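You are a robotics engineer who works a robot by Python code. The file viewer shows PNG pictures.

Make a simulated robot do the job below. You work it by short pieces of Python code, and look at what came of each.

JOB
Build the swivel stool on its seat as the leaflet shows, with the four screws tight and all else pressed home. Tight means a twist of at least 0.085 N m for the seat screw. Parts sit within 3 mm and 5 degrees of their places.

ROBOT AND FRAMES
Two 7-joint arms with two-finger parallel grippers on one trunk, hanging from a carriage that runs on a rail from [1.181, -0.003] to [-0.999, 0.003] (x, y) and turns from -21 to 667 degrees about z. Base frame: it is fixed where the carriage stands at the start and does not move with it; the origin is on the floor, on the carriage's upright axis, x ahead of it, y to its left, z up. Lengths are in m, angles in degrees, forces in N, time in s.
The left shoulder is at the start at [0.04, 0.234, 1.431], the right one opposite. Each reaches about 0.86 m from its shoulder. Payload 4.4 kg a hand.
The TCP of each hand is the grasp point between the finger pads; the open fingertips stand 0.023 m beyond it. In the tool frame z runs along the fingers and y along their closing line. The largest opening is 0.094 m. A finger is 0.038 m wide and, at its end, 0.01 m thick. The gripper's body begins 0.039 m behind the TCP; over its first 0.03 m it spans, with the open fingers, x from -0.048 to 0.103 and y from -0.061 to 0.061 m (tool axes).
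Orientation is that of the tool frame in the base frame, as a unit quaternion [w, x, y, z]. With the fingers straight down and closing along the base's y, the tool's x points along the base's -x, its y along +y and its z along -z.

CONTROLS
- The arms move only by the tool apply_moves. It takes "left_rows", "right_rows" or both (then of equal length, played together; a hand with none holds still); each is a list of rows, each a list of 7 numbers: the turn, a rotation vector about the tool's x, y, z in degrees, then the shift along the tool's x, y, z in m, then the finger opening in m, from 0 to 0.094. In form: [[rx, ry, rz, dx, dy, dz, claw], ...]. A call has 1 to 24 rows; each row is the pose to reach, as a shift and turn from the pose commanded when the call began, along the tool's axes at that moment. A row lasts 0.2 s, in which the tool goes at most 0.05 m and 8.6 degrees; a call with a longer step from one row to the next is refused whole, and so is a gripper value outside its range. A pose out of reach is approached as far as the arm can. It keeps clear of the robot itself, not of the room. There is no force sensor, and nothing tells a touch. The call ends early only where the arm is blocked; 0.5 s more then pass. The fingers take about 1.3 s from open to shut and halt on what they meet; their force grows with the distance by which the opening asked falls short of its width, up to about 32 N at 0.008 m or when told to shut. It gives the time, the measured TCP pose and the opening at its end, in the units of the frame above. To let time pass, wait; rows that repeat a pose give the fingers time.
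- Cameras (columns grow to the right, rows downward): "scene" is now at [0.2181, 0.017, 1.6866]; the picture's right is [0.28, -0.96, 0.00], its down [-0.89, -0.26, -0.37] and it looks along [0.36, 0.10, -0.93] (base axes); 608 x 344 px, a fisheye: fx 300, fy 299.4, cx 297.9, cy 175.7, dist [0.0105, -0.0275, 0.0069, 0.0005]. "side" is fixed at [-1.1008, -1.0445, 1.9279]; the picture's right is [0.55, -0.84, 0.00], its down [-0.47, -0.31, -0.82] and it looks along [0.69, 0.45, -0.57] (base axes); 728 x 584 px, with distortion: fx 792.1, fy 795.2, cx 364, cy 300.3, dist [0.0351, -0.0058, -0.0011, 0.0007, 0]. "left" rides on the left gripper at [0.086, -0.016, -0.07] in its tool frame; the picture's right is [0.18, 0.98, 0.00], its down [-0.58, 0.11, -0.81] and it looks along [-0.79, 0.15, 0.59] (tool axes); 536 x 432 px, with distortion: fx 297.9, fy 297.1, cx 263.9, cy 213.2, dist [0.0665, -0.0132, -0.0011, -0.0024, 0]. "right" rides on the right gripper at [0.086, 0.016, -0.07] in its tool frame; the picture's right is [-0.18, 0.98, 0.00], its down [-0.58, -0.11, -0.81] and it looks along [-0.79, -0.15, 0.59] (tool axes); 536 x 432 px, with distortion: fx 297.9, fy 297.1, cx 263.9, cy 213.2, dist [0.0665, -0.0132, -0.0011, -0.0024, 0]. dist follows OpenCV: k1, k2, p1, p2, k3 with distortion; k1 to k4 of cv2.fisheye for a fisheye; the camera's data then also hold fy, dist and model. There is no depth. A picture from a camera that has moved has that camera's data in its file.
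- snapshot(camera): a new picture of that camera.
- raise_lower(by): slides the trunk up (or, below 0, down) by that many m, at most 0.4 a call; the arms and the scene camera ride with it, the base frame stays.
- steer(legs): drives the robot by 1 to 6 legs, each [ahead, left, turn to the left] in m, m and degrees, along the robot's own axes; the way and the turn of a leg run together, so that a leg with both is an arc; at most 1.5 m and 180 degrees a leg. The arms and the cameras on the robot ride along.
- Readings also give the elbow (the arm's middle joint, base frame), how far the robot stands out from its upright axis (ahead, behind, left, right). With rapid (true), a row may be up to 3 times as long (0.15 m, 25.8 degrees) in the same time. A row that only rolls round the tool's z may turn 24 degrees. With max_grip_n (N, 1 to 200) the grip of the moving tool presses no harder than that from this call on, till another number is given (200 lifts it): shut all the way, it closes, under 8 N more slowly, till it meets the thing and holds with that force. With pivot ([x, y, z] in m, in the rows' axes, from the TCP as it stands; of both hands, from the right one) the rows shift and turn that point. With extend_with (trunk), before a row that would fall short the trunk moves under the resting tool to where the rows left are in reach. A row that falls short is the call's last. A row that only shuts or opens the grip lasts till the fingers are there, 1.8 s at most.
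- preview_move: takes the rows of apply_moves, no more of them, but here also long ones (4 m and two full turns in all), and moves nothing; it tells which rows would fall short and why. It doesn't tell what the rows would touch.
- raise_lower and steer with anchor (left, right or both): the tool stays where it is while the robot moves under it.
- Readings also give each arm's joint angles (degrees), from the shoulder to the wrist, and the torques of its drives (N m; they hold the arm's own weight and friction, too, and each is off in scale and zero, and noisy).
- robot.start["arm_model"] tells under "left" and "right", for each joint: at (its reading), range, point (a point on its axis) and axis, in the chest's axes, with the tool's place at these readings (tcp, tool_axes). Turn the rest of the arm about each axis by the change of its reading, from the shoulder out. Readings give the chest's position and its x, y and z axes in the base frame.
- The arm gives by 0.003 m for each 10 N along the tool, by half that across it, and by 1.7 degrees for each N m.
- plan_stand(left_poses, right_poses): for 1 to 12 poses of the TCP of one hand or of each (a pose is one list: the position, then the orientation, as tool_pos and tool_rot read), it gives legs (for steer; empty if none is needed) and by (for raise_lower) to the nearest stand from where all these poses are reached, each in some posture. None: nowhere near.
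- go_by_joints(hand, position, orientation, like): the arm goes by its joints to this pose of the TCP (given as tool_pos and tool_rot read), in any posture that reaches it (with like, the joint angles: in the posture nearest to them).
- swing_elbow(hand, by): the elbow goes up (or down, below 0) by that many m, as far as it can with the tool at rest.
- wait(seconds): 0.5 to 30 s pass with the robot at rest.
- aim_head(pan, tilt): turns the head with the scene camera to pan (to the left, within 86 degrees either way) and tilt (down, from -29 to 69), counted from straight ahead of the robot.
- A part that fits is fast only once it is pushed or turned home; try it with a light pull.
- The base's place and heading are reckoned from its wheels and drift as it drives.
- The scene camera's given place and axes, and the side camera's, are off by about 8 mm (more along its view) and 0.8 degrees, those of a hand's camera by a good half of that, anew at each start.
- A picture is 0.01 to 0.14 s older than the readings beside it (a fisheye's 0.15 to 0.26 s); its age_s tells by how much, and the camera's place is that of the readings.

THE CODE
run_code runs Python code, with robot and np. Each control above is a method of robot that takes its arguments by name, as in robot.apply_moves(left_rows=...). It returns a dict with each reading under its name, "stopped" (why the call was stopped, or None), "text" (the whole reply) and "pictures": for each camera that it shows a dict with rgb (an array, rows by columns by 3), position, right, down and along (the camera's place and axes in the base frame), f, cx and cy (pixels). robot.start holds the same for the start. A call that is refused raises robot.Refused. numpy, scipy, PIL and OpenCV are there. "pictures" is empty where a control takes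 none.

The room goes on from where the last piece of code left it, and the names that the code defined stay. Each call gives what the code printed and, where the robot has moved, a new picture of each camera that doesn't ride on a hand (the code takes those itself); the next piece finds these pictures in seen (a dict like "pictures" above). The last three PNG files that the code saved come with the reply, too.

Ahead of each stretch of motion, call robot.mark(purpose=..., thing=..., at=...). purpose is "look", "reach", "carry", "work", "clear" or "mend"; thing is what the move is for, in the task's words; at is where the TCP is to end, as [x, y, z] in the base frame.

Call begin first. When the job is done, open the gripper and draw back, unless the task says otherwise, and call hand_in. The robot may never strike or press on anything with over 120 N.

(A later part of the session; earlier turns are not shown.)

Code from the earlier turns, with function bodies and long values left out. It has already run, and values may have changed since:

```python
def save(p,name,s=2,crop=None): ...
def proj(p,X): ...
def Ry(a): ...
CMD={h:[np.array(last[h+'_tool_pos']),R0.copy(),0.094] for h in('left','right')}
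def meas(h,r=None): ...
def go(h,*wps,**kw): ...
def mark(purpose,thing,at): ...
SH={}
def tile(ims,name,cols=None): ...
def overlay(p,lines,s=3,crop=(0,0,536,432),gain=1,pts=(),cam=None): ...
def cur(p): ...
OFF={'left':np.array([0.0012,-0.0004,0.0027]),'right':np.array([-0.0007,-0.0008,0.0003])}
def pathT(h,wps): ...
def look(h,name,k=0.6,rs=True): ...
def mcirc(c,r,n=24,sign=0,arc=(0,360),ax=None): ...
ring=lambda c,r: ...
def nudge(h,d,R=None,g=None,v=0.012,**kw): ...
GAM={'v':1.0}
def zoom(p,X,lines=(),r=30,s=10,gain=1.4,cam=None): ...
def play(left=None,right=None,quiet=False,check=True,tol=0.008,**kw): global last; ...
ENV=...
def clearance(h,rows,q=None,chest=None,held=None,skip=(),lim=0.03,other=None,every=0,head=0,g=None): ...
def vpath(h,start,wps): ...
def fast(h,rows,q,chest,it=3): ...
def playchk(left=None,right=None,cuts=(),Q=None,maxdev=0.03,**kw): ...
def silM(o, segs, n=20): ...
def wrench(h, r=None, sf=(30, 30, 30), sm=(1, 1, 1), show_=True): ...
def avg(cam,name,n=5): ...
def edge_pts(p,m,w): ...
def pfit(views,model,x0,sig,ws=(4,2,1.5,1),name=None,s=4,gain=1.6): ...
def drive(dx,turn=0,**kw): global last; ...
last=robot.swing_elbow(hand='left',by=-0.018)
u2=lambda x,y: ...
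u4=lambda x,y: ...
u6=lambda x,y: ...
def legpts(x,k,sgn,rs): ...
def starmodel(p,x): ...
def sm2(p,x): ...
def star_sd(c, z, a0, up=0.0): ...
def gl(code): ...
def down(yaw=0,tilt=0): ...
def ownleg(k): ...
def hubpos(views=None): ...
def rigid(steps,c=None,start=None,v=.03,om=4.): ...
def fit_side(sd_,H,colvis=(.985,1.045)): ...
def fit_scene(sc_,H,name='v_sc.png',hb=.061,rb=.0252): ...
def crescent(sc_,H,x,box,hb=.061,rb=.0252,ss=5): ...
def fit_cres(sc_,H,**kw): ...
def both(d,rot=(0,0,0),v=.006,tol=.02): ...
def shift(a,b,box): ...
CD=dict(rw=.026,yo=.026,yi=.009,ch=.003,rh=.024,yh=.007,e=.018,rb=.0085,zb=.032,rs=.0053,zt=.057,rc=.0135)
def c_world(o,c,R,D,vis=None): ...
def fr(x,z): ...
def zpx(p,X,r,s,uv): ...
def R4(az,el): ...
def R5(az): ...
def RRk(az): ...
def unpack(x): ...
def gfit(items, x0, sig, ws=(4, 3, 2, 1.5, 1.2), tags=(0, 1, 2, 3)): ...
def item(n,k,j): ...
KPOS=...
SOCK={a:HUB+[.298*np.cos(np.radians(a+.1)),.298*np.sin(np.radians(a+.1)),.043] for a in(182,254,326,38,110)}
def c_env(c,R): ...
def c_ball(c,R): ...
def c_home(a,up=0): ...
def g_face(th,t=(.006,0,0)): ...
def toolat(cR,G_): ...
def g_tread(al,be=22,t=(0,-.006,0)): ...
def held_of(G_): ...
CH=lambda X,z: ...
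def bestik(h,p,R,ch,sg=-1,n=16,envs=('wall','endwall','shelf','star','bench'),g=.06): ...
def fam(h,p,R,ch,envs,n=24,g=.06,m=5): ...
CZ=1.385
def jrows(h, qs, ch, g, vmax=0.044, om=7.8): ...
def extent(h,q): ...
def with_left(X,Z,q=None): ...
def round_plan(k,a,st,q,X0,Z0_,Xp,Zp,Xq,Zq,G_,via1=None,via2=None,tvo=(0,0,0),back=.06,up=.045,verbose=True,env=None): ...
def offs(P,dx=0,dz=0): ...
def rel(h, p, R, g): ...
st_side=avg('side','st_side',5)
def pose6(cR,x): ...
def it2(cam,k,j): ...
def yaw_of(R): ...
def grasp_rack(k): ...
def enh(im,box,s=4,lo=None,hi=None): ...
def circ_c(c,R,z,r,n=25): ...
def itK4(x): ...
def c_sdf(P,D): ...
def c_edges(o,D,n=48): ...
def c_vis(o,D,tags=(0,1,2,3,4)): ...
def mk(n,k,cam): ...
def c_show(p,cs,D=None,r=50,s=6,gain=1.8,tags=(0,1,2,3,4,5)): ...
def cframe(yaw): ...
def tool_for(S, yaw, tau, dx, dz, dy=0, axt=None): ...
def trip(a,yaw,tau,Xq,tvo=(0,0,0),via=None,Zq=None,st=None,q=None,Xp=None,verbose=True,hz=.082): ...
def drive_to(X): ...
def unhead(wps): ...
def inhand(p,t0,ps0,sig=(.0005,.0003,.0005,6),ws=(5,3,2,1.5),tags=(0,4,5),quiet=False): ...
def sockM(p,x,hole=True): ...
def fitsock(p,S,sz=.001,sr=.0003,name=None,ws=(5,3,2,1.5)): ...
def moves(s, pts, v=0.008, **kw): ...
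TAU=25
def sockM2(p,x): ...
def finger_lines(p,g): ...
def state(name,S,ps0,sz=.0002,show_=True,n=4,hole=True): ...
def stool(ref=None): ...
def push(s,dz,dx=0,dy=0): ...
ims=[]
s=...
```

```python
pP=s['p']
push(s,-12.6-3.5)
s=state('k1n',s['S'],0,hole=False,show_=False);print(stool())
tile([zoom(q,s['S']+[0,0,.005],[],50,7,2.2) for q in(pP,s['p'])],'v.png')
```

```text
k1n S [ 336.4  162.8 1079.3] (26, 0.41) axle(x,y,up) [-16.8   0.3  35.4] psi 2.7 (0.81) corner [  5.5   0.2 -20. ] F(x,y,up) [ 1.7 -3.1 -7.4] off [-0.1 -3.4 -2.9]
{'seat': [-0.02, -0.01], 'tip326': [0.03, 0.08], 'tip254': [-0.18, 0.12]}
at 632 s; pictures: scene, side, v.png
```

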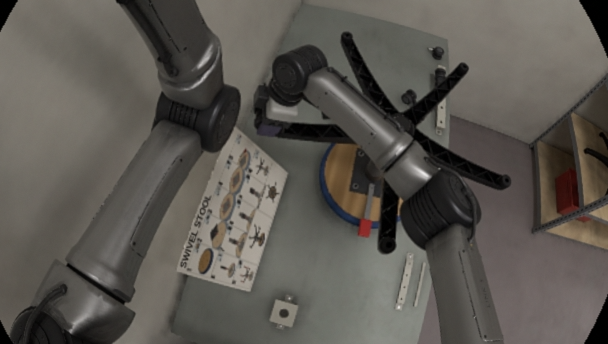

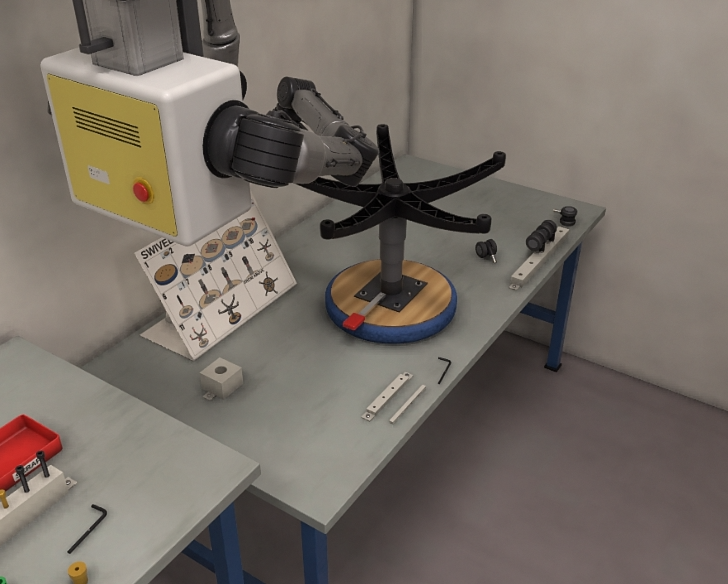

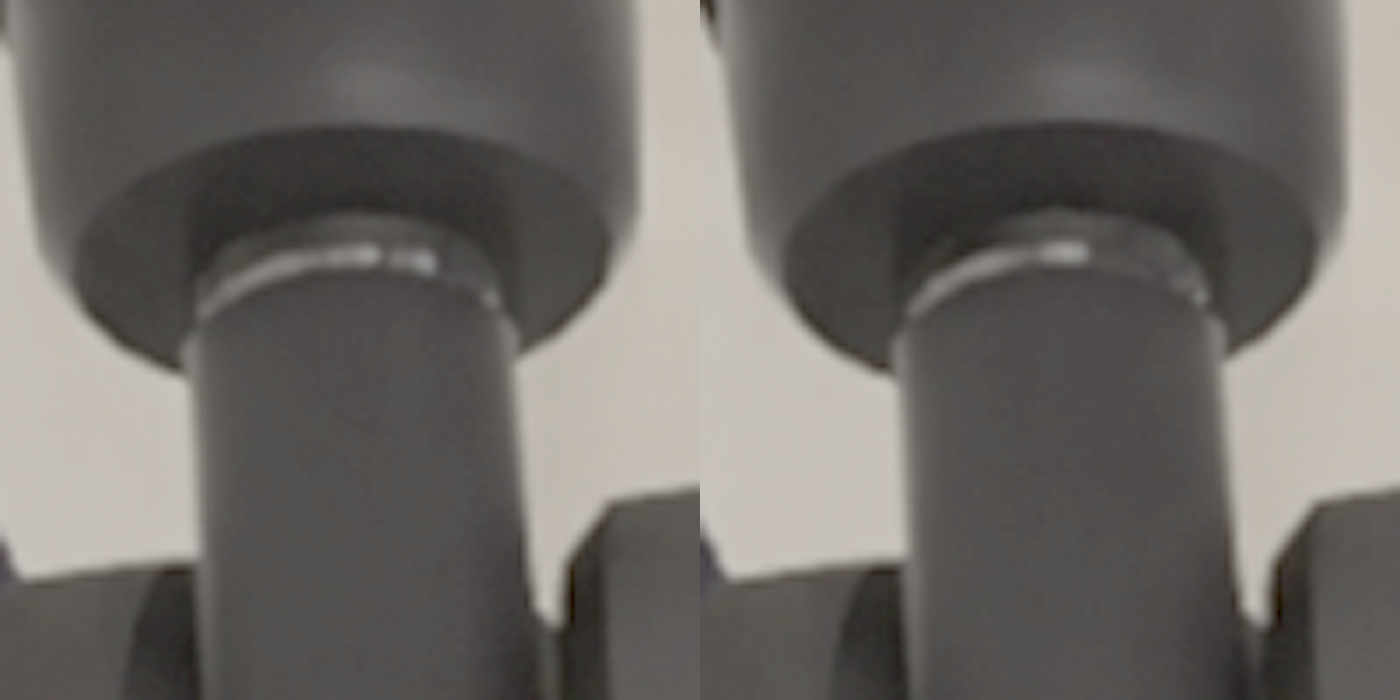

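```python
print(GAM)
ST=np.array([.3358,.1620,1.0792])
def sockM3(p,S,r,parts='sfh'):
    o=np.array(p['position'])-S;a=np.degrees(np.arctan2(o[1],o[0]))+180;m=[]
    if 's' in parts: s_=silM(o,[(-.013,r[0]+.0004,-.004,r[0])],12);s_[:,:3]+=S;m.append(s_)
    if 'f' in parts: m.append(mcirc(S,r[1],24,arc=(a-45,a+45)))
    if 'h' in parts: m.append(mcirc(S-[0,0,r[3]],r[2],24,arc=(a+90,a+270)))
    return np.concatenate(m)
for n in('k1d3','k1e','k1g2'):
    V=cur(SH[n]);y,qq=pfit([V],lambda p,x:sockM3(p,ST+[x[4],0,0],x[:4]),[.0166,.0148,.0062,0,0],[.001,.001,.001,.001,.002],ws=(4,3,2,1.5),name='v_%s.png'%n,s=4,gain=2.2);print(n,np.round(y*1e3,2),qq)
```

```text
{'v': 2.0}
k1d3 [16.69 15.93  6.17 -0.35  0.73] (72, 0.18)
k1e [16.65 15.95  5.79 -0.16  1.4 ] (68, 0.1)
k1g2 [16.66 15.21  6.11  0.29  0.34] (72, 0.1)
at 632 s; pictures: v_k1d3.png, v_k1e.png, v_k1g2.png
```

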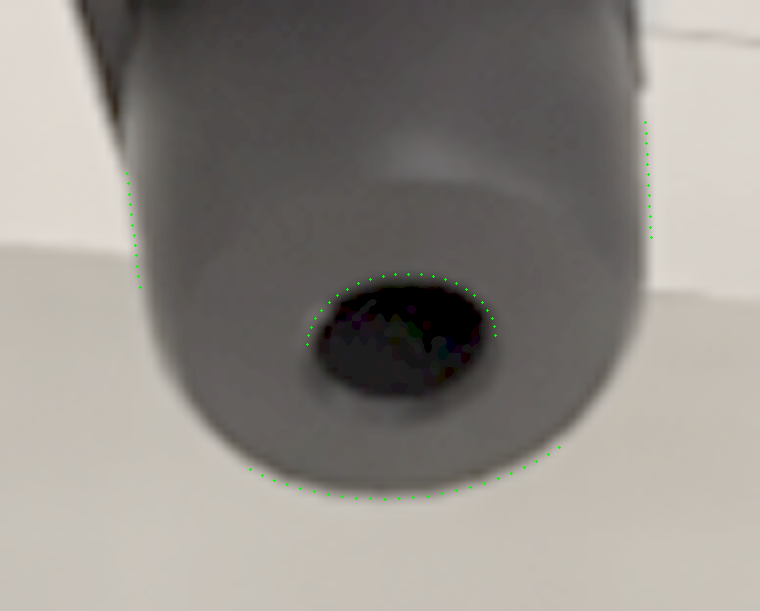

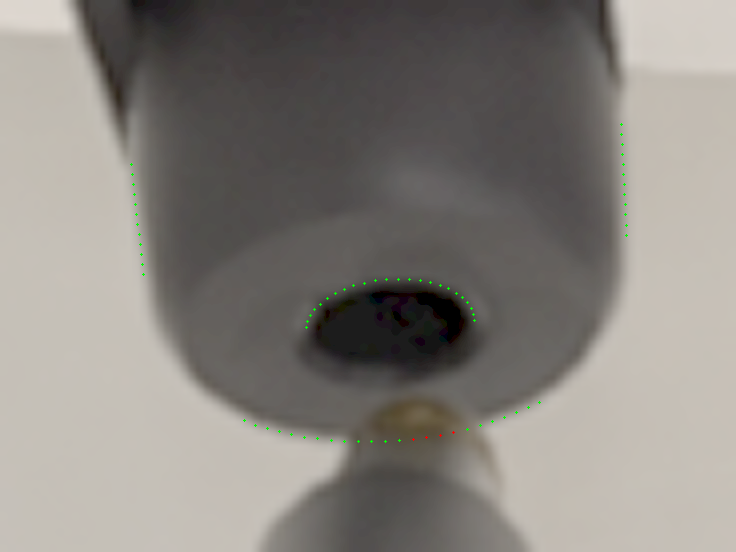

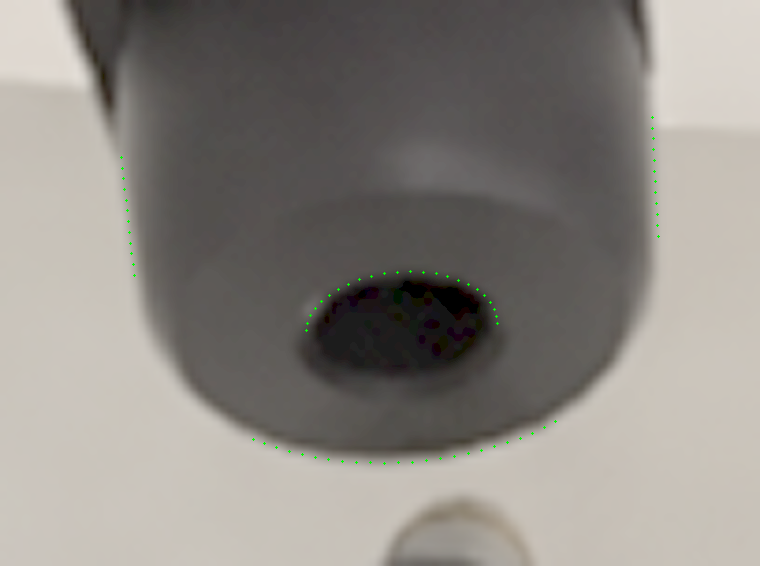

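```python
SRR=np.array([.01667,.0157,.00603,0])
for a in SOCK: SOCK[a]=SOCK[a]*[1,1,0]+[0,0,1.0795]
def c_mount(S,yaw): R=cframe(yaw);return np.array(S)-R@[.02,0,.035],R
ENV['M110']=c_ball(*c_mount(ST,110))
h='right';Xn=last['chest position'][0];pR,RR_=meas(h);qR=np.array(last['right_joint angles'])
st=[pR+[0,-.015,.075],RR_,.064];r0=vpath(h,[pR,RR_,.064],[tuple(st)]);q=fast(h,r0,qR,CH(Xn,CZ))[0][-1];print(np.round(q),extent(h,q)[0])
Xp=.66;g=toolat(KPOS['K2'],g_face(0,(.007,0,0)));hv=(g[0]+[0,0,.062],g[1],.064)
r1=vpath(h,offs(st,Xp-Xn),[(g[0]+[.02,.03,.11],down(92,3),.064),hv,(g[0],g[1],.06)]);with_left(Xp,CZ)
Q=clearance(h,r1,q,CH(Xp,CZ),lim=.06);qg=Q[-1]
env_=dict(ENV);del ENV['K2']
for a,yaw,dx in((182,90,.42),(182,110,.42),(182,130,.45),(38,90,.48),(38,60,.48),(326,90,.42),(326,60,.42),(254,90,.42),(254,45,.42),(254,20,.45)):
    print(a,yaw);trip(a,yaw,25,round(SOCK[a][0]-dx,2),st=[g[0]+[0,0,.05],g[1],0],q=fast(h,[(g[0]+[0,0,.05],g[1],0)],qg,CH(Xp,CZ))[0][-1],Xp=Xp,via=[(g[0]+[0,0,.09],g[1],0)])
ENV.clear();ENV.update(env_)
```

```text
[ 69.  -4. -65.  69.  78. -87. -44.] [0.613 0.199 0.015]
right 19 rows; end q [ 18.  54. -84.  91.  34. -44. -29.] elb [ 0.78 -0.52  1.15] short 0.000 margin [ 84.  21.  63.  26.  87.  28. 129.] max step 8.0
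   close: [('finger', 'K2', 4, 18), ('finger', 'K3', 5, 17), ('finger', 'crack', 7, 18), ('body', 'K2', 13, 18), ('body', 'K3', 14, 18), ('conn', 'K2', 25, 18), ('finger', 'bench', 34, 18), ('conn', 'K3', 37, 18), ('conn', 'larm', 49, 0), ('cam', 'K2', 53, 18), ('body', 'larm', 54, 0), ('wrist', 'K2', 58, 18), ('wrist', 'K3', 60, 18)]
182 90
  182 -0.28 lift 13 mar 17 step 6 [ 56.  50. -62. 123.  82. -79. -24.] {'shelf': 68, 'K3': 40}
  182 -0.28 place 4 mar 21 step 3 [ 52.  44. -66. 120.  74. -76. -22.] {}
     drive {'star': 9, 'col': 40}
182 110
  182 -0.28 lift 13 mar 20 step 6 [ 59.  48. -65. 117.  91. -83. -46.] {'shelf': 69, 'K3': 40}
  182 -0.28 place 4 mar 27 step 3 [ 55.  43. -69. 116.  83. -79. -44.] {}
     drive {'star': 9, 'col': 40}
182 130
  182 -0.31 lift 13 mar 24 step 6 [ 64.  41. -68. 105.  96. -90. -70.] {'K3': 40}
  182 -0.31 place 4 mar 25 step 2 [ 59.  39. -71. 107.  90. -85. -67.] {}
     drive {'star': 9, 'col': 40}
38 90
  38 0.19 lift 16 mar 23 step 6 [ 59.  17. -64. 101.  70. -86. -17.] {'K3': 35}
  38 0.19 place 4 mar 30 step 3 [ 56.  12. -68.  94.  65. -81. -18.] {}
     drive {'star': 9}
38 60
  38 0.19 lift 16 mar 20 step 6 [ 54.  15. -61. 109.  52. -91.  16.] {'K3': 35}
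  38 0.19 place 4 mar 24 step 5 [ 52.  11. -65.  99.  48. -85.  13.] {}
     drive {'star': 9}
326 90
  326 0.27 lift 11 mar 21 step 8 [ 54.  72. -61. 119.  96. -72. -49.] {'shelf': 42, 'K3': 51}
  326 0.27 place 4 mar 25 step 3 [ 50.  67. -65. 119.  89. -68. -45.] {'shelf': 47}
     drive {'shelf': 47, 'star': 9}
326 60
  326 0.27 lift 11 mar 15 step 6 [ 48.  76. -58. 128.  82. -64. -12.] {'shelf': 37, 'K3': 50}
  326 0.27 place 4 mar 16 step 4 [ 45.  68. -61. 124.  73. -62.  -9.] {'shelf': 38}
     drive {'shelf': 38, 'star': 9}
254 90
  254 -0.06 lift 12 mar 26 step 9 [ 52.  82. -61. 107. 107. -74. -71.] {'shelf': 27, 'K3': 45}
  254 -0.06 place 4 mar 34 step 3 [ 49.  78. -64. 109. 101. -67. -67.] {'shelf': 28}
     drive {'shelf': 28, 'star': 9}
254 45
  254 -0.06 lift 11 mar 21 step 7 [ 44.  91. -58. 121.  90. -53. -17.] {'shelf': 21, 'K3': 54}
  254 -0.06 place 4 mar 23 step 4 [ 41.  82. -60. 117.  81. -52. -12.] {'shelf': 21}
     drive {'shelf': 21, 'star': 9}
254 20
  254 -0.09 lift 12 mar 19 step 6 [ 42.  86. -54. 124.  72. -58.  20.] {'shelf': 24, 'K3': 47}
  254 -0.09 place 4 mar 21 step 5 [ 40.  77. -56. 116.  66. -57.  20.] {'shelf': 24}
     drive {'shelf': 24, 'star': 9}
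at 632 s; pictures: none, as the robot has not moved
```

```python
def release(s,back=(0,0,.075),R=None):
    p0=meas('right')[0];mark('clear','caster',p0+np.array(back))
    play(None,[(CMD['right'][0]+[0,0,-.003],CMD['right'][1],.064)],tol=.02,quiet=True)
    OFF['right']=(OFF['right']+meas('right')[0]-CMD['right'][0])/2
    q=avg('right','rel',3)
    go('right',(CMD['right'][0]+[0,0,.05],None,None,.03),(CMD['right'][0]+np.array(back),R,None,.035),tol=.02);return q
q1_=release(s,(0,-.015,.078))
p=look('right','k1z');print(stool())
tile([zoom(q1_,ST+[0,0,.02],[],110,3,2),overlay(p,[],1.53,gain=1.8)],'v.png')
g=toolat(KPOS['K2'],g_face(0,(.007,0,0)));mark('reach','caster',g[0])
drive_to(.66)
rr=pathT('right',[(g[0]+[.02,.03,.115],down(92,3),.064),(g[0]+[0,0,.062],g[1],.064)]);with_left(last['chest position'][0],CZ)
QR=clearance('right',[(p_+OFF['right'],R,g_) for p_,R,g_ in rr],lim=.05)
```

```text
right pos [0.3313 0.1592 1.1892] err [ 0.2 -0.1 -5. ] rot [-0.3 -0.  -0.2] grip 0.0638 q [70.0, -3.6, -66.0, 69.0, 78.6, -86.7, -43.6] elb [0.1916, -0.1833, 1.2677] tq [22.16, -3.3, 7.5, 2.89, 0.2, 0.36, -0.07]
t 634.3 chest [-0.1995, -0.0002, 1.3834] stopped None
k1z tcp [0.3316 0.1583 1.1893] off [ 0.5 -1.  -4.9] cam-meas [ 0.5 -1.7  0.2] rot [-0.27 -0.02 -0.06]
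{'seat': [-0.04, -0.01], 'tip326': [0.04, 0.05], 'tip254': [-0.19, 0.08]}
left pos [1.0295 0.1575 1.7839] err [  3.9 -10.    4.7] rot [0.2 0.6 0.4] grip 0.0656 q [72.6, -2.0, -8.1, 118.2, 1.5, -11.5, -27.7] elb [1.0597, 0.2198, 1.3037] tq [19.06, -1.6, 2.48, 0.13, -0.05, -0.27, 0.22]
right pos [1.1874 0.1585 1.189 ] err [ 1.7  3.8 -5.2] rot [-0.   0.1  0.4] grip 0.0638 q [69.9, -3.6, -66.0, 68.8, 78.6, -86.7, -43.8] elb [1.0511, -0.1829, 1.2655] tq [22.67, -3.4, 7.52, 3.44, 0.11, 0.44, -0.01]
t 639.0 chest [0.656, -0.0025, 1.3839] stopped None
robot [ 0.654 -0.003  0.3  ] None
right 18 rows; end q [ 21.  61. -84. 104.  35. -50. -26.] elb [ 0.78 -0.55  1.19] short 0.000 margin [ 87.  22.  63.  25.  86.  28. 130.] max step 8.0
   close: [('finger', 'K3', 14, 17), ('finger', 'K2', 15, 17), ('conn', 'larm', 48, 0)]
at 639 s; pictures: scene, side, v.png
```

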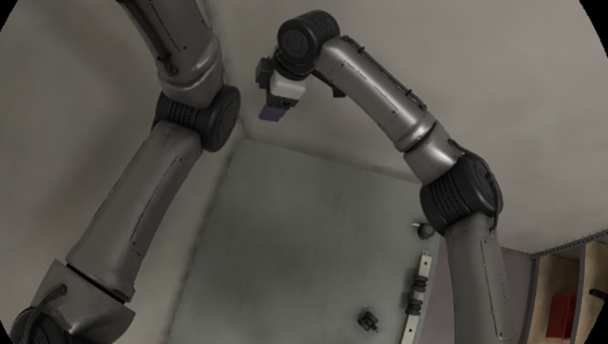

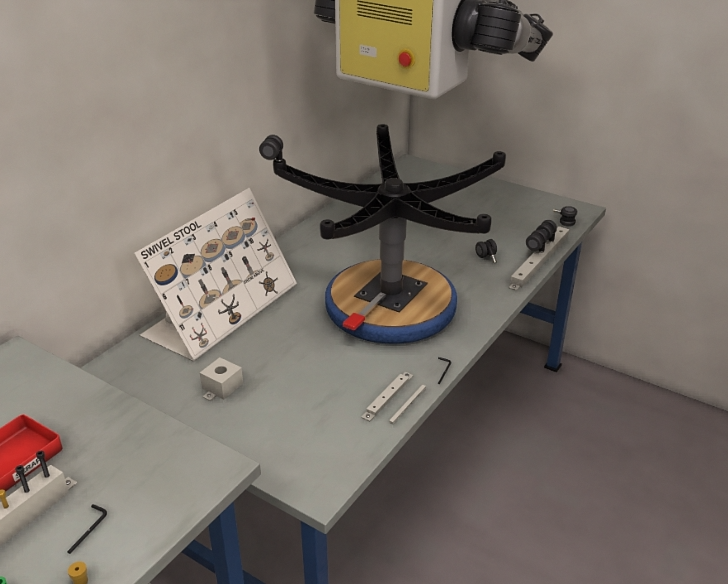

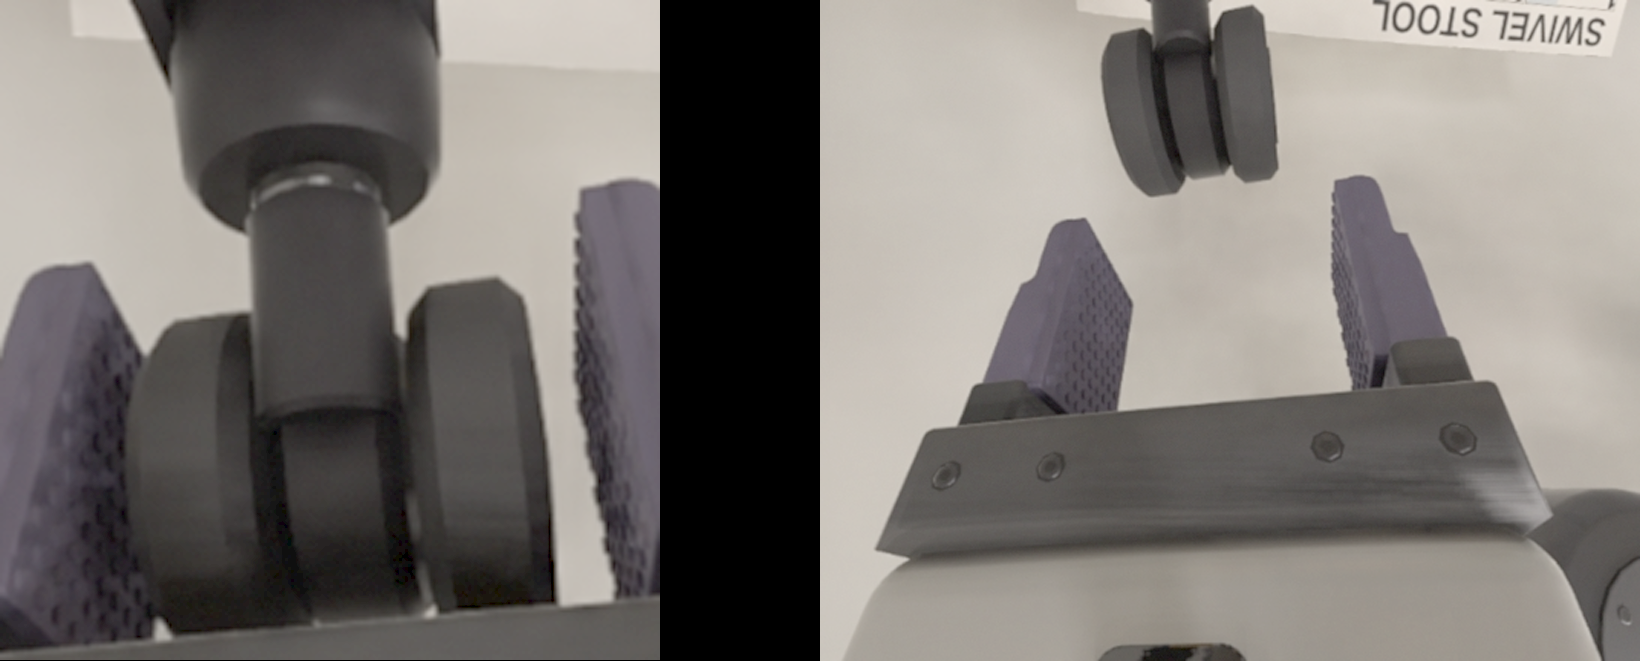

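```python
playchk(None,rr,Q={'right':QR},tol=.016)
def locate(name,k,others=()):
    p=look('right',name);ks=[k]+list(others)
    its=[(cur(p),(lambda x,j=j,kk=kk:pose6(KPOS[kk],np.r_[x[:3],0,0,x[3+j]])+(CD,))) for j,kk in enumerate(ks)]
    x,sd,qq=gfit(its,np.zeros(3+len(ks)),[.004,.004,.002]+[2]*len(ks),ws=(12,8,5,3,2,1.5),tags=(0,1))
    x,sd,qq=gfit(its,x,[.004,.004,.002]+[2]*len(ks),ws=(3,2,1.5),tags=(0,1,5))
    print(np.round(x[:3]*1e3,1),np.round(x[3:],1),qq);new=[f(x)[:2] for _,f in its]
    save(c_show(p,new,r=150,s=3),'v.png',1);return new
new=locate('k2a','K2',['K3'])
```

```text
right pos [ 0.9053 -0.3442  0.8001] err [ 5.1  4.2 -4.2] rot [0.1 0.1 0.5] grip 0.0638 q [20.8, 60.5, -82.9, 104.3, 35.2, -50.9, -27.0] elb [0.7774, -0.5452, 1.1868] tq [7.4, 11.69, 4.28, 3.35, -0.03, 0.15, -0.09]
t 643.0 chest [0.6559, -0.0004, 1.3826] stopped None
row 18 right elbow off prediction 2 mm [20.8, 60.5, -82.9, 104.3, 35.2, -50.9, -27.0]
k2a tcp [ 0.905  -0.3443  0.8007] off [ 4.8  4.1 -3.6] cam-meas [-0.6 -0.2  1.1] rot [0.23 0.14 0.47]
[-0.7  0.7  0.4] [0.7 0.9] (411, 0.29)
at 643 s; pictures: scene, side, v.png
```

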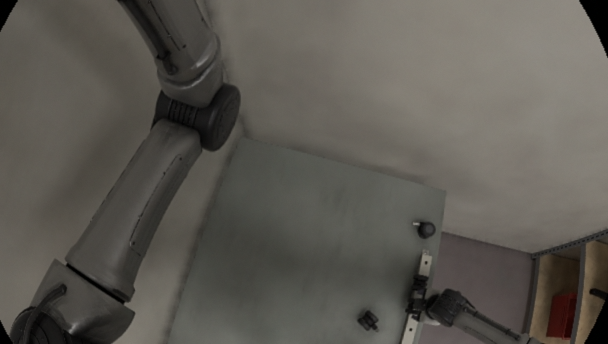

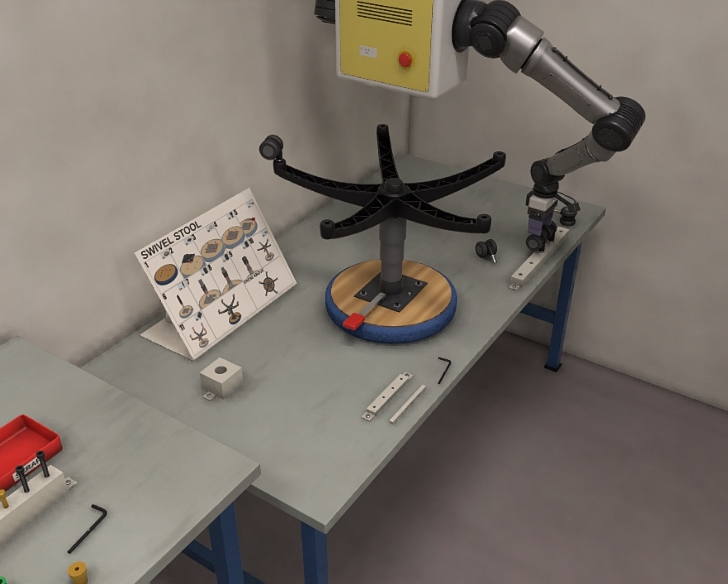

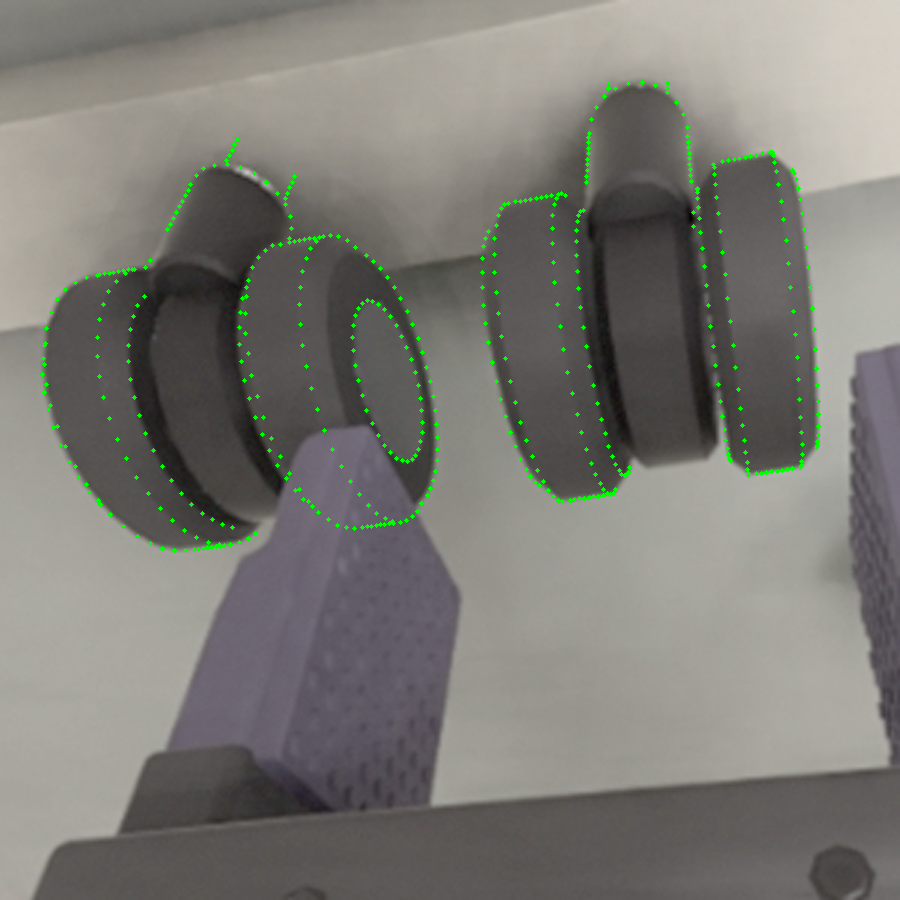

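```python
KPOS['K2'],KPOS['K3']=new;ENV['K3']=c_env(*KPOS['K3'])
OFF['right']=SH['k2a']['tcp']-CMD['right'][0]
grasp_rack('K2')
p=look('right','k2b',rs=False);xi,cR,psi=inhand(p,p['Rt'].T@(KPOS['K2'][0]-p['tcp']),0,sig=(.001,.0005,.001,1))
assert .046<last['right_gripper_width']<.051
del ENV['K2']
P0=CMD['right'][0]+OFF['right']
wps,Qp=trip(182,100,25,-.29,via=[(P0+[0,0,.035],CMD['right'][1],0,.02),(P0+[0,.004,.09],CMD['right'][1],0)])
```

```text
right pos [ 0.9001 -0.3505  0.7385] err [ 4.5  1.9 -3.2] rot [-0.4 -0.1 -0.2] grip 0.0593 q [18.5, 54.1, -83.8, 91.4, 34.5, -44.8, -29.4] elb [0.7811, -0.5221, 1.1523] tq [6.59, 10.89, 3.93, 3.26, -0.2, 0.04, -0.02]
t 645.0 chest [0.6558, -0.0004, 1.3826] stopped None
right pos [ 0.9003 -0.3504  0.7385] err [ 4.7  2.  -3.2] rot [-0.4 -0.1 -0.2] grip 0.0484 q [18.5, 54.1, -83.8, 91.4, 34.5, -44.7, -29.4] elb [0.7811, -0.5221, 1.1523] tq [7.05, 10.67, 3.83, 3.05, -0.13, 0.05, -0.05]
t 646.4 chest [0.6558, -0.0004, 1.3826] stopped None
right F [ 0.3  0.  -0.2] M [ 0.04  0.08 -0.  ] sd [0.97 0.79 1.6  0.19 0.23 0.03]
k2b tcp [ 0.9003 -0.3507  0.7387] off [ 4.7  1.7 -3. ] cam-meas [-0.  -0.6  0.3] rot [-0.45  0.04 -0.17]
axle in tool [-9.88 -0.31  1.3 ] rel -3.5 psi -3.9 [0.14 0.03 0.16 0.56] (109, 0.19)
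  182 -0.29 lift 15 mar 20 step 7 [ 58.  48. -64. 118.  87. -81. -36.] {'bench': 45, 'crack': 18, 'K3': 11}
  182 -0.29 place 4 mar 26 step 3 [ 54.  43. -68. 116.  80. -77. -35.] {}
     drive {'star': 9, 'col': 40}
at 646 s; pictures: scene, side
```

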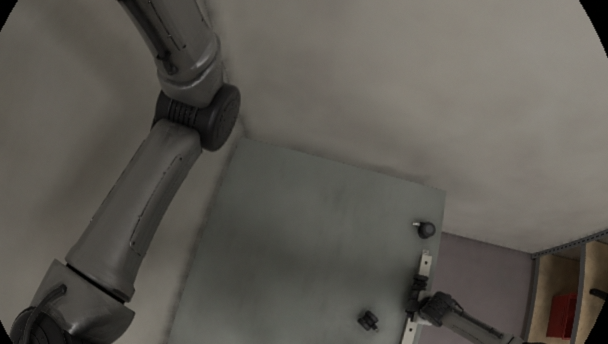

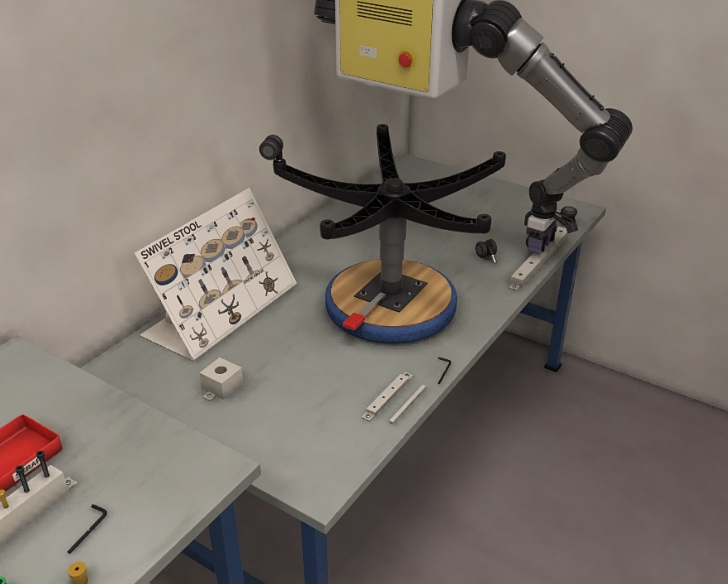

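```python
AXT=xi[:3].copy()
wps,Qp=trip(182,100,25,-.29,via=[(P0+[0,0,.035],CMD['right'][1],0,.02),(P0+[0,.004,.09],CMD['right'][1],0)],verbose=False)
mark('carry','caster',tool_for(SOCK[182],100,25,-.02,.035)[0])
playchk(None,pathT('right',unhead(wps)),Q={'right':Qp},tol=.016)
drive_to(-.29)
def getpsi(p,ps0):
    best=None;oo=np.array(p['position'])
    for g0 in sorted({round(ps0),47,35,22,10,0}):
        f=lambda y:(p['tcp']+p['Rt']@AXT,p['Rt']@Ry(-y[0]),CD)
        y,sd,q2=gfit([(cur(p),f)],[g0-TAU],[10],(6,4,2,1.5),(0,4));c,R,_=f(y);m=c_world(oo,c,R,CD,c_vis(R.T@(oo-c),CD,(0,4)));lm=(m[:,:3]-c)@R;m=m[np.abs(lm[:,1])<.009]
        ok,e,nn=edge_pts(cur(p),m,2);sc=(ok&(np.abs(((proj(cur(p),m[:,:3])-e)*nn).sum(1))<.9)).sum()/max(len(m),1)
        if best is None or sc>best[0]+.02: best=(sc,(c,R))
    return best[1],np.degrees(np.arcsin(-best[1][1][2,0])),best[0]
def state(name,S,ps0,sz=.0012,sxy=.004,show_=True,n=4,parts='sfh',ws=(5,3,2,1.5)):
    p=avg('right',name,n);o=p['tcp']-CMD['right'][0]
    x,qq=pfit([cur(p)],lambda q,y:sockM3(q,y,SRR,parts),S,[sxy,sxy,sz],ws=ws) if parts else (np.array(S),None)
    cR,psi,sc=getpsi(p,ps0);F=cframe(yaw_of(p['Rt']@Ry(-TAU))+180);d=F.T@(cR[0]-x);C1=F.T@(cR[0]+cR[1]@[.0249,0,.0543]-x);w=wrench('right',show_=False)
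    print(name,'S',np.round(x*1e3,1),qq,'axle(x,y,up)',np.round(d*[1e3,1e3,-1e3],1),'psi %.1f (%.2f)'%(psi,sc),'corner',np.round(C1*[1e3,1e3,-1e3],1),'F(x,y,up)',np.round(F.T@w[:3]*[1,1,-1],1),'off',np.round((o-OFF['right'])*1e3,1))
    if show_:
        X=x+[0,0,.012];tile([zoom(p,X,[],55,7,1.7),zoom(p,X,[ring(x,.006),ring(x-[0,0,.004],SRR[0])]+[circ_c(*cR,z,r) for z,r in((.0295,.0086),(.050,.0058),(.055,.0048))],55,7,1.7)],'v.png')
    return dict(p=p,S=x,d=d*[1,1,-1],psi=psi,F=F,cR=cR)
p=look('right','k2c');xi,cR,psi=inhand(p,AXT,20,sig=(.0007,.0003,.0007,8))
tile([overlay(p,[ring(SOCK[182],.0058),ring(SOCK[182],.0155)],1.7,gain=1.8),c_show(p,[cR],r=90,s=4)],'v.png')
```

```text
right pos [ 1.0919 -0.1546  1.1569] err [ 5.3  4.2 -4.9] rot [-0.6 -0.1 -0.1] grip 0.0484 q [58.4, 48.5, -64.3, 118.6, 86.7, -80.4, -35.7] elb [0.9356, -0.4998, 1.2532] tq [15.92, 3.4, 8.39, 1.91, 0.05, 0.53, 0.0]
t 649.9 chest [0.6573, -0.0018, 1.3839] stopped None
row 15 right elbow off prediction 1 mm [58.4, 48.5, -64.3, 118.6, 86.7, -80.4, -35.7]
left pos [0.0915 0.168  1.7849] err [  1.  -10.1   5.7] rot [0.1 0.5 0.4] grip 0.0656 q [72.6, -2.0, -8.1, 118.2, 1.5, -11.5, -27.7] elb [0.1198, 0.2266, 1.3006] tq [18.88, -1.44, 2.71, -0.3, -0.16, -0.07, 0.26]
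right pos [ 0.1598 -0.1426  1.1562] err [ 2.1  4.3 -5.6] rot [-0.5 -0.1 -0.3] grip 0.0484 q [58.4, 48.5, -64.3, 118.5, 86.7, -80.4, -35.7] elb [0.0116, -0.4873, 1.2564] tq [16.5, 3.59, 8.49, 2.02, 0.1, 0.45, -0.01]
t 655.0 chest [-0.279, 0.0016, 1.3836] stopped None
robot [-0.2775  0.0005  1.4   ] None
k2c tcp [ 0.1589 -0.1431  1.156 ] off [ 1.2  3.8 -5.8] cam-meas [-1.8 -1.  -0.4] rot [-0.39  0.01 -0.08]
axle in tool [-9.58 -0.29  1.81] rel 22.5 psi 47.2 [0.14 0.03 0.16 0.3 ] (119, 0.24)
at 655 s; pictures: scene, side, v.png
```

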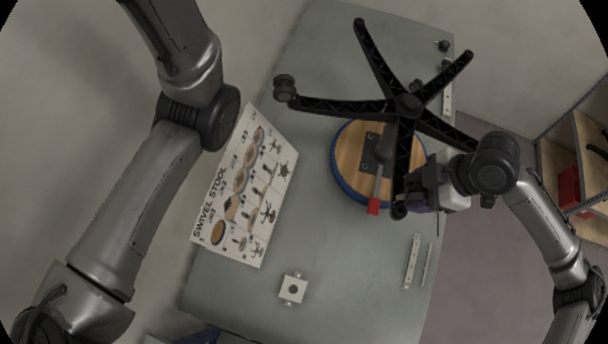

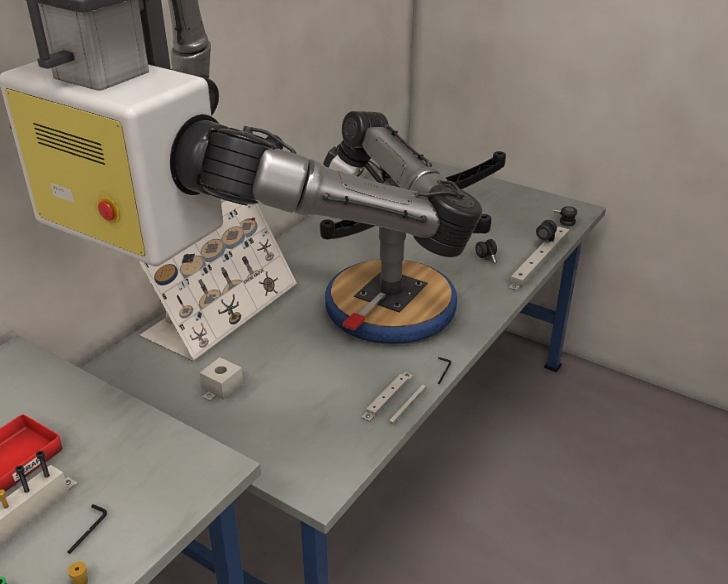

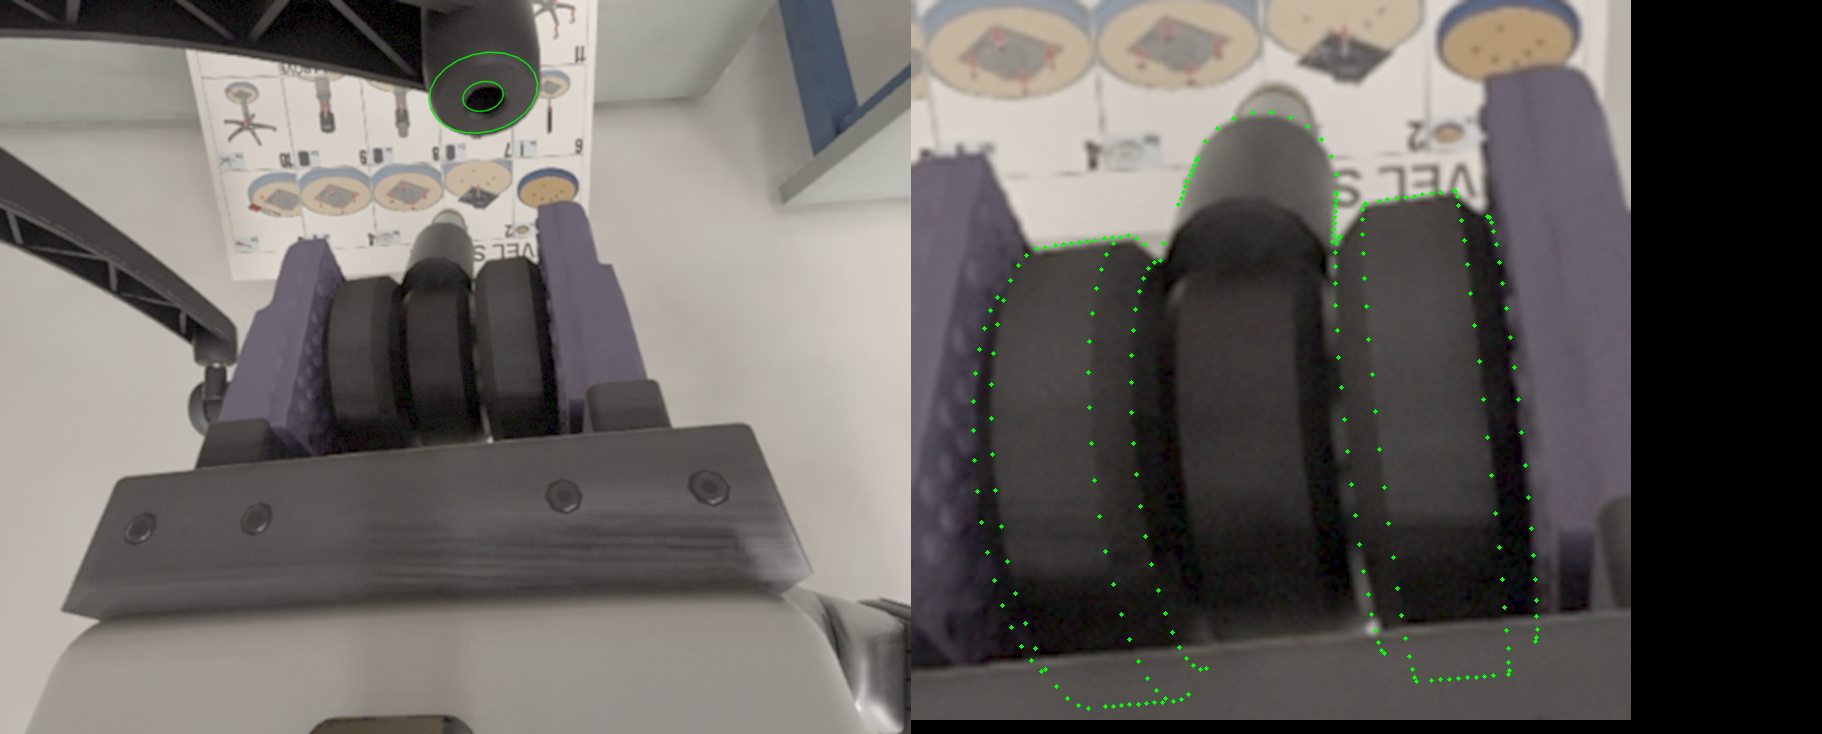

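```python
AXT=xi[:3].copy()
s=state('k2d',SOCK[182],47,sz=.0008,show_=False)
moves(s,[(23.5,0,61)],v=.012)
s=state('k2e',s['S'],47,sz=.0008)
```

```text
k2d S [ 140.5 -128.9 1079.3] (71, 0.27) axle(x,y,up) [  8.  -15.6  79.1] psi 47.1 (0.94) corner [-14.8 -15.5  23.9] F(x,y,up) [ 0.4  0.2 -0.5] off [-1.4  0.4 -1. ]
k2e S [ 140.9 -128.8 1079.2] (68, 0.17) axle(x,y,up) [23.9  1.1 61.3] psi 46.8 (0.87) corner [1.4 1.1 6. ] F(x,y,up) [ 1.   1.2 -0.8] off [-2.1 -0.1 -0.7]
at 656 s; pictures: scene, side, v.png
```

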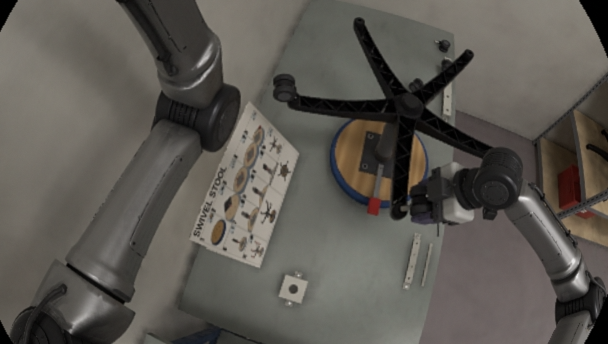

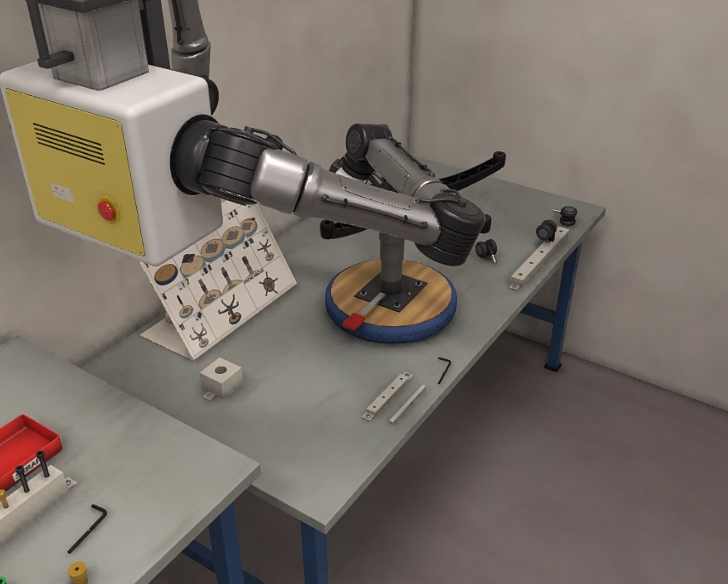

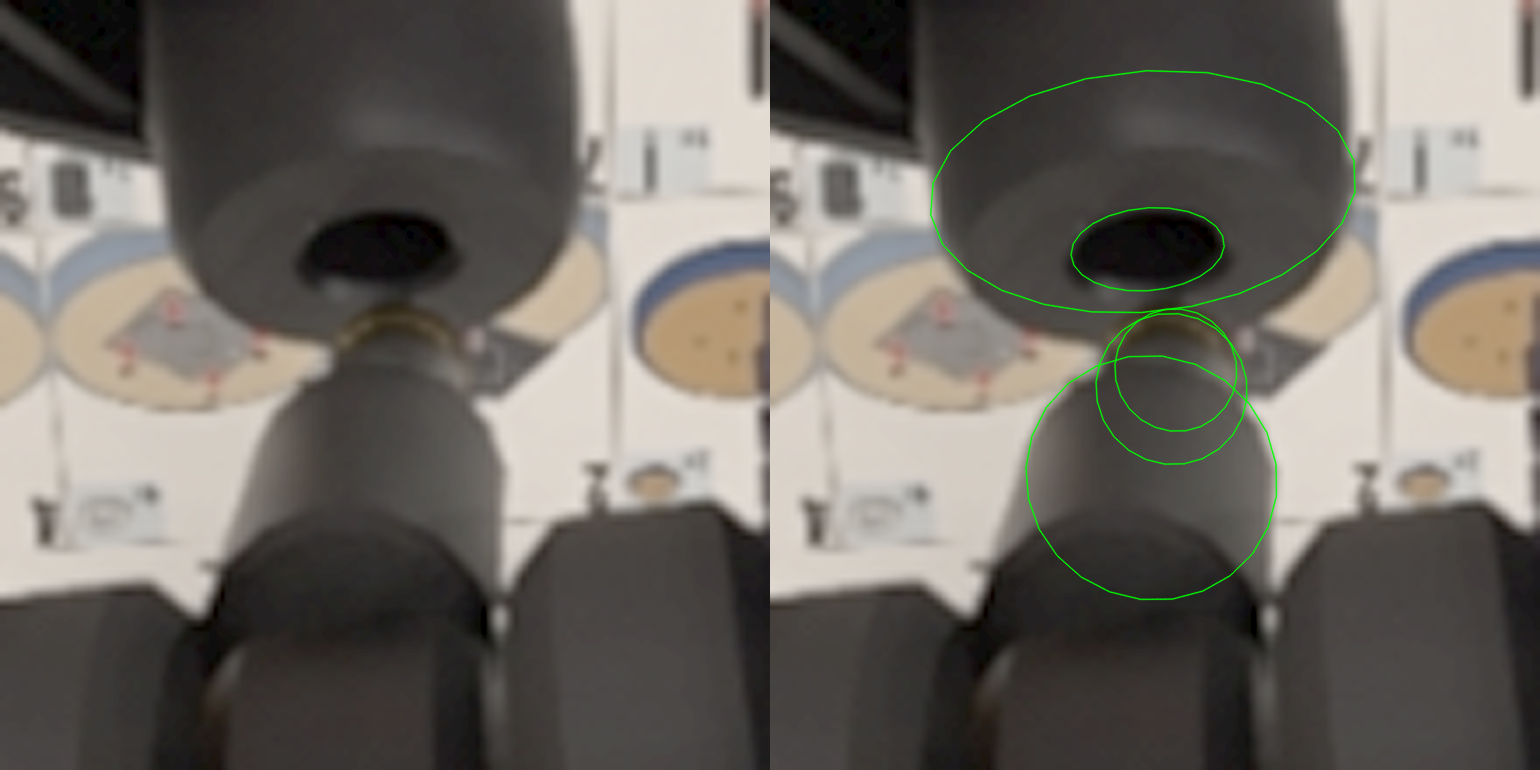

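```python
mark('work','caster',tool_for(s['S'],100,25,-.02,.035)[0])
moves(s,[(23.6,.2,56),(23.3,.2,50.6,.004),(18,.2,51.9),(11.5,.2,53.7),(3.5,.2,54.4),(-4,.2,53.7)],v=.005)
s=state('k2f',s['S'],18,sz=.0003,parts='sf')
```

```text
k2f S [ 141.2 -128.8 1079.7] (45, 0.18) axle(x,y,up) [-4.  -0.7 52.6] psi 17.6 (0.70) corner [ 3.3 -0.5 -6.7] F(x,y,up) [0.4 3.8 0.2] off [-0.8  0.1 -1.4]
at 659 s; pictures: scene, side, v.png
```

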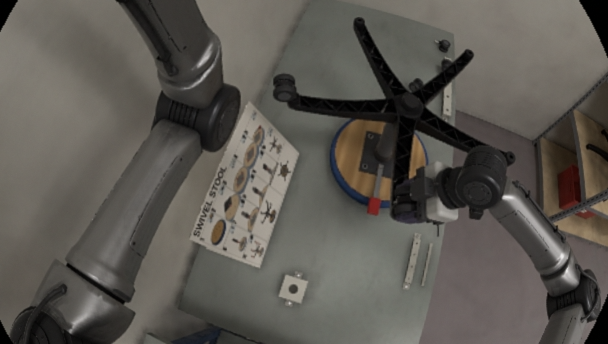

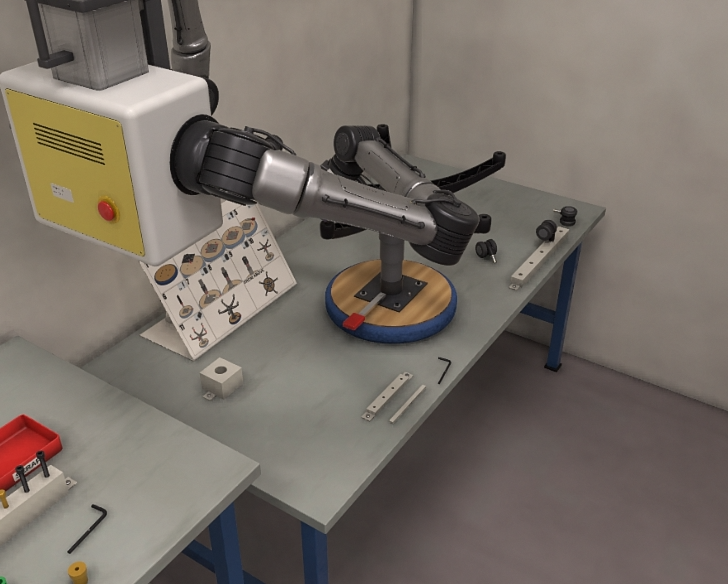

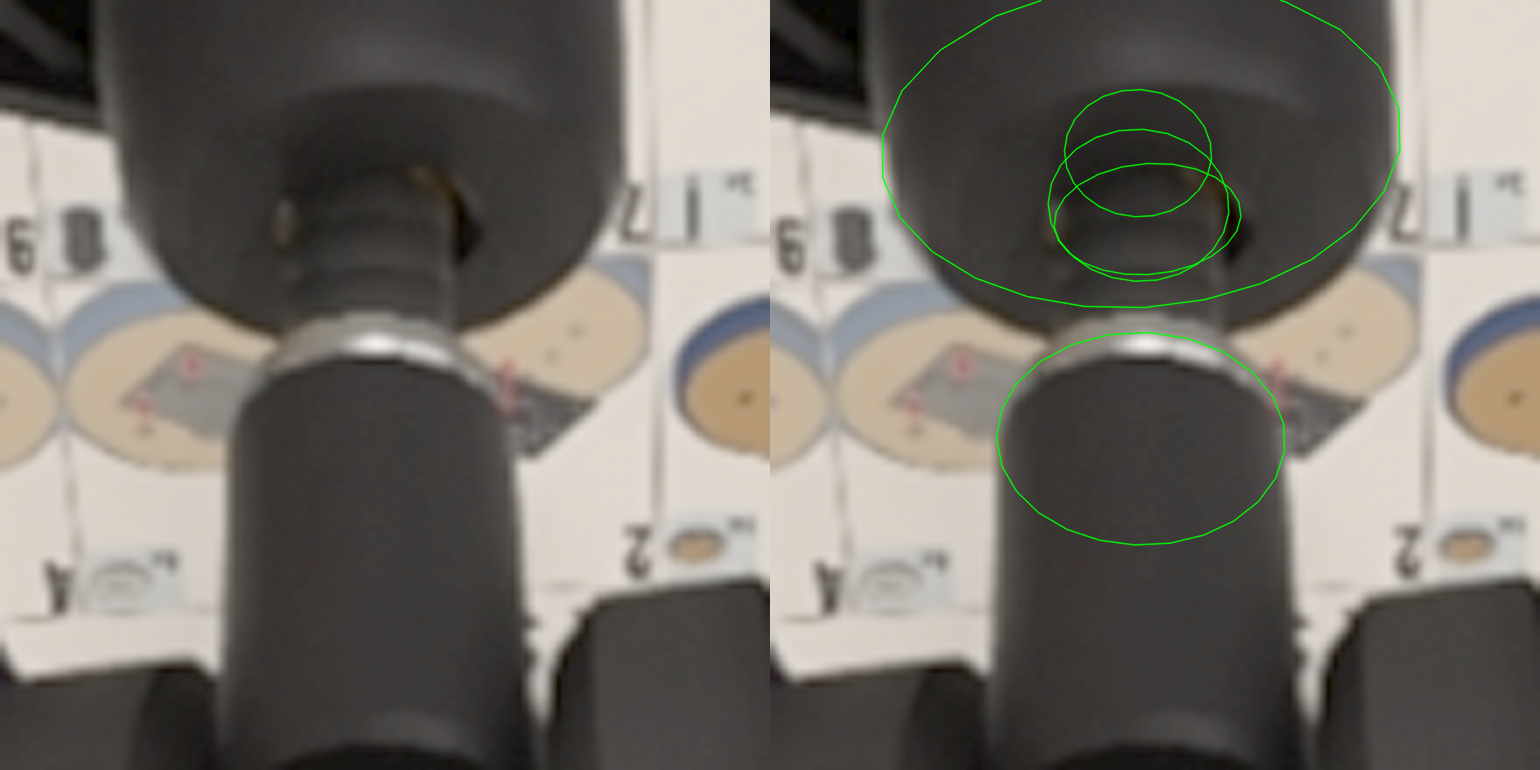

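```python
moves(s,[(-12,0,50.8),(-17.5,0,47.5),(-20,0,43),(-20,0,36)],v=.005)
s=state('k2g',s['S'],0,sz=.0003,sxy=.001,parts='sf');print(stool())
```

```text
k2g S [ 140.7 -130.4 1079.6] (35, 0.24) axle(x,y,up) [-20.6  -0.3  36. ] psi -3.1 (0.83) corner [  7.2  -0.3 -16.9] F(x,y,up) [-1.  -0.3  0.1] off [-1.1 -1.  -1.4]
{'seat': [-0.04, -0.05], 'tip326': [0.04, 0.05], 'tip254': [-0.03, 0.07]}
at 661 s; pictures: scene, side, v.png
```

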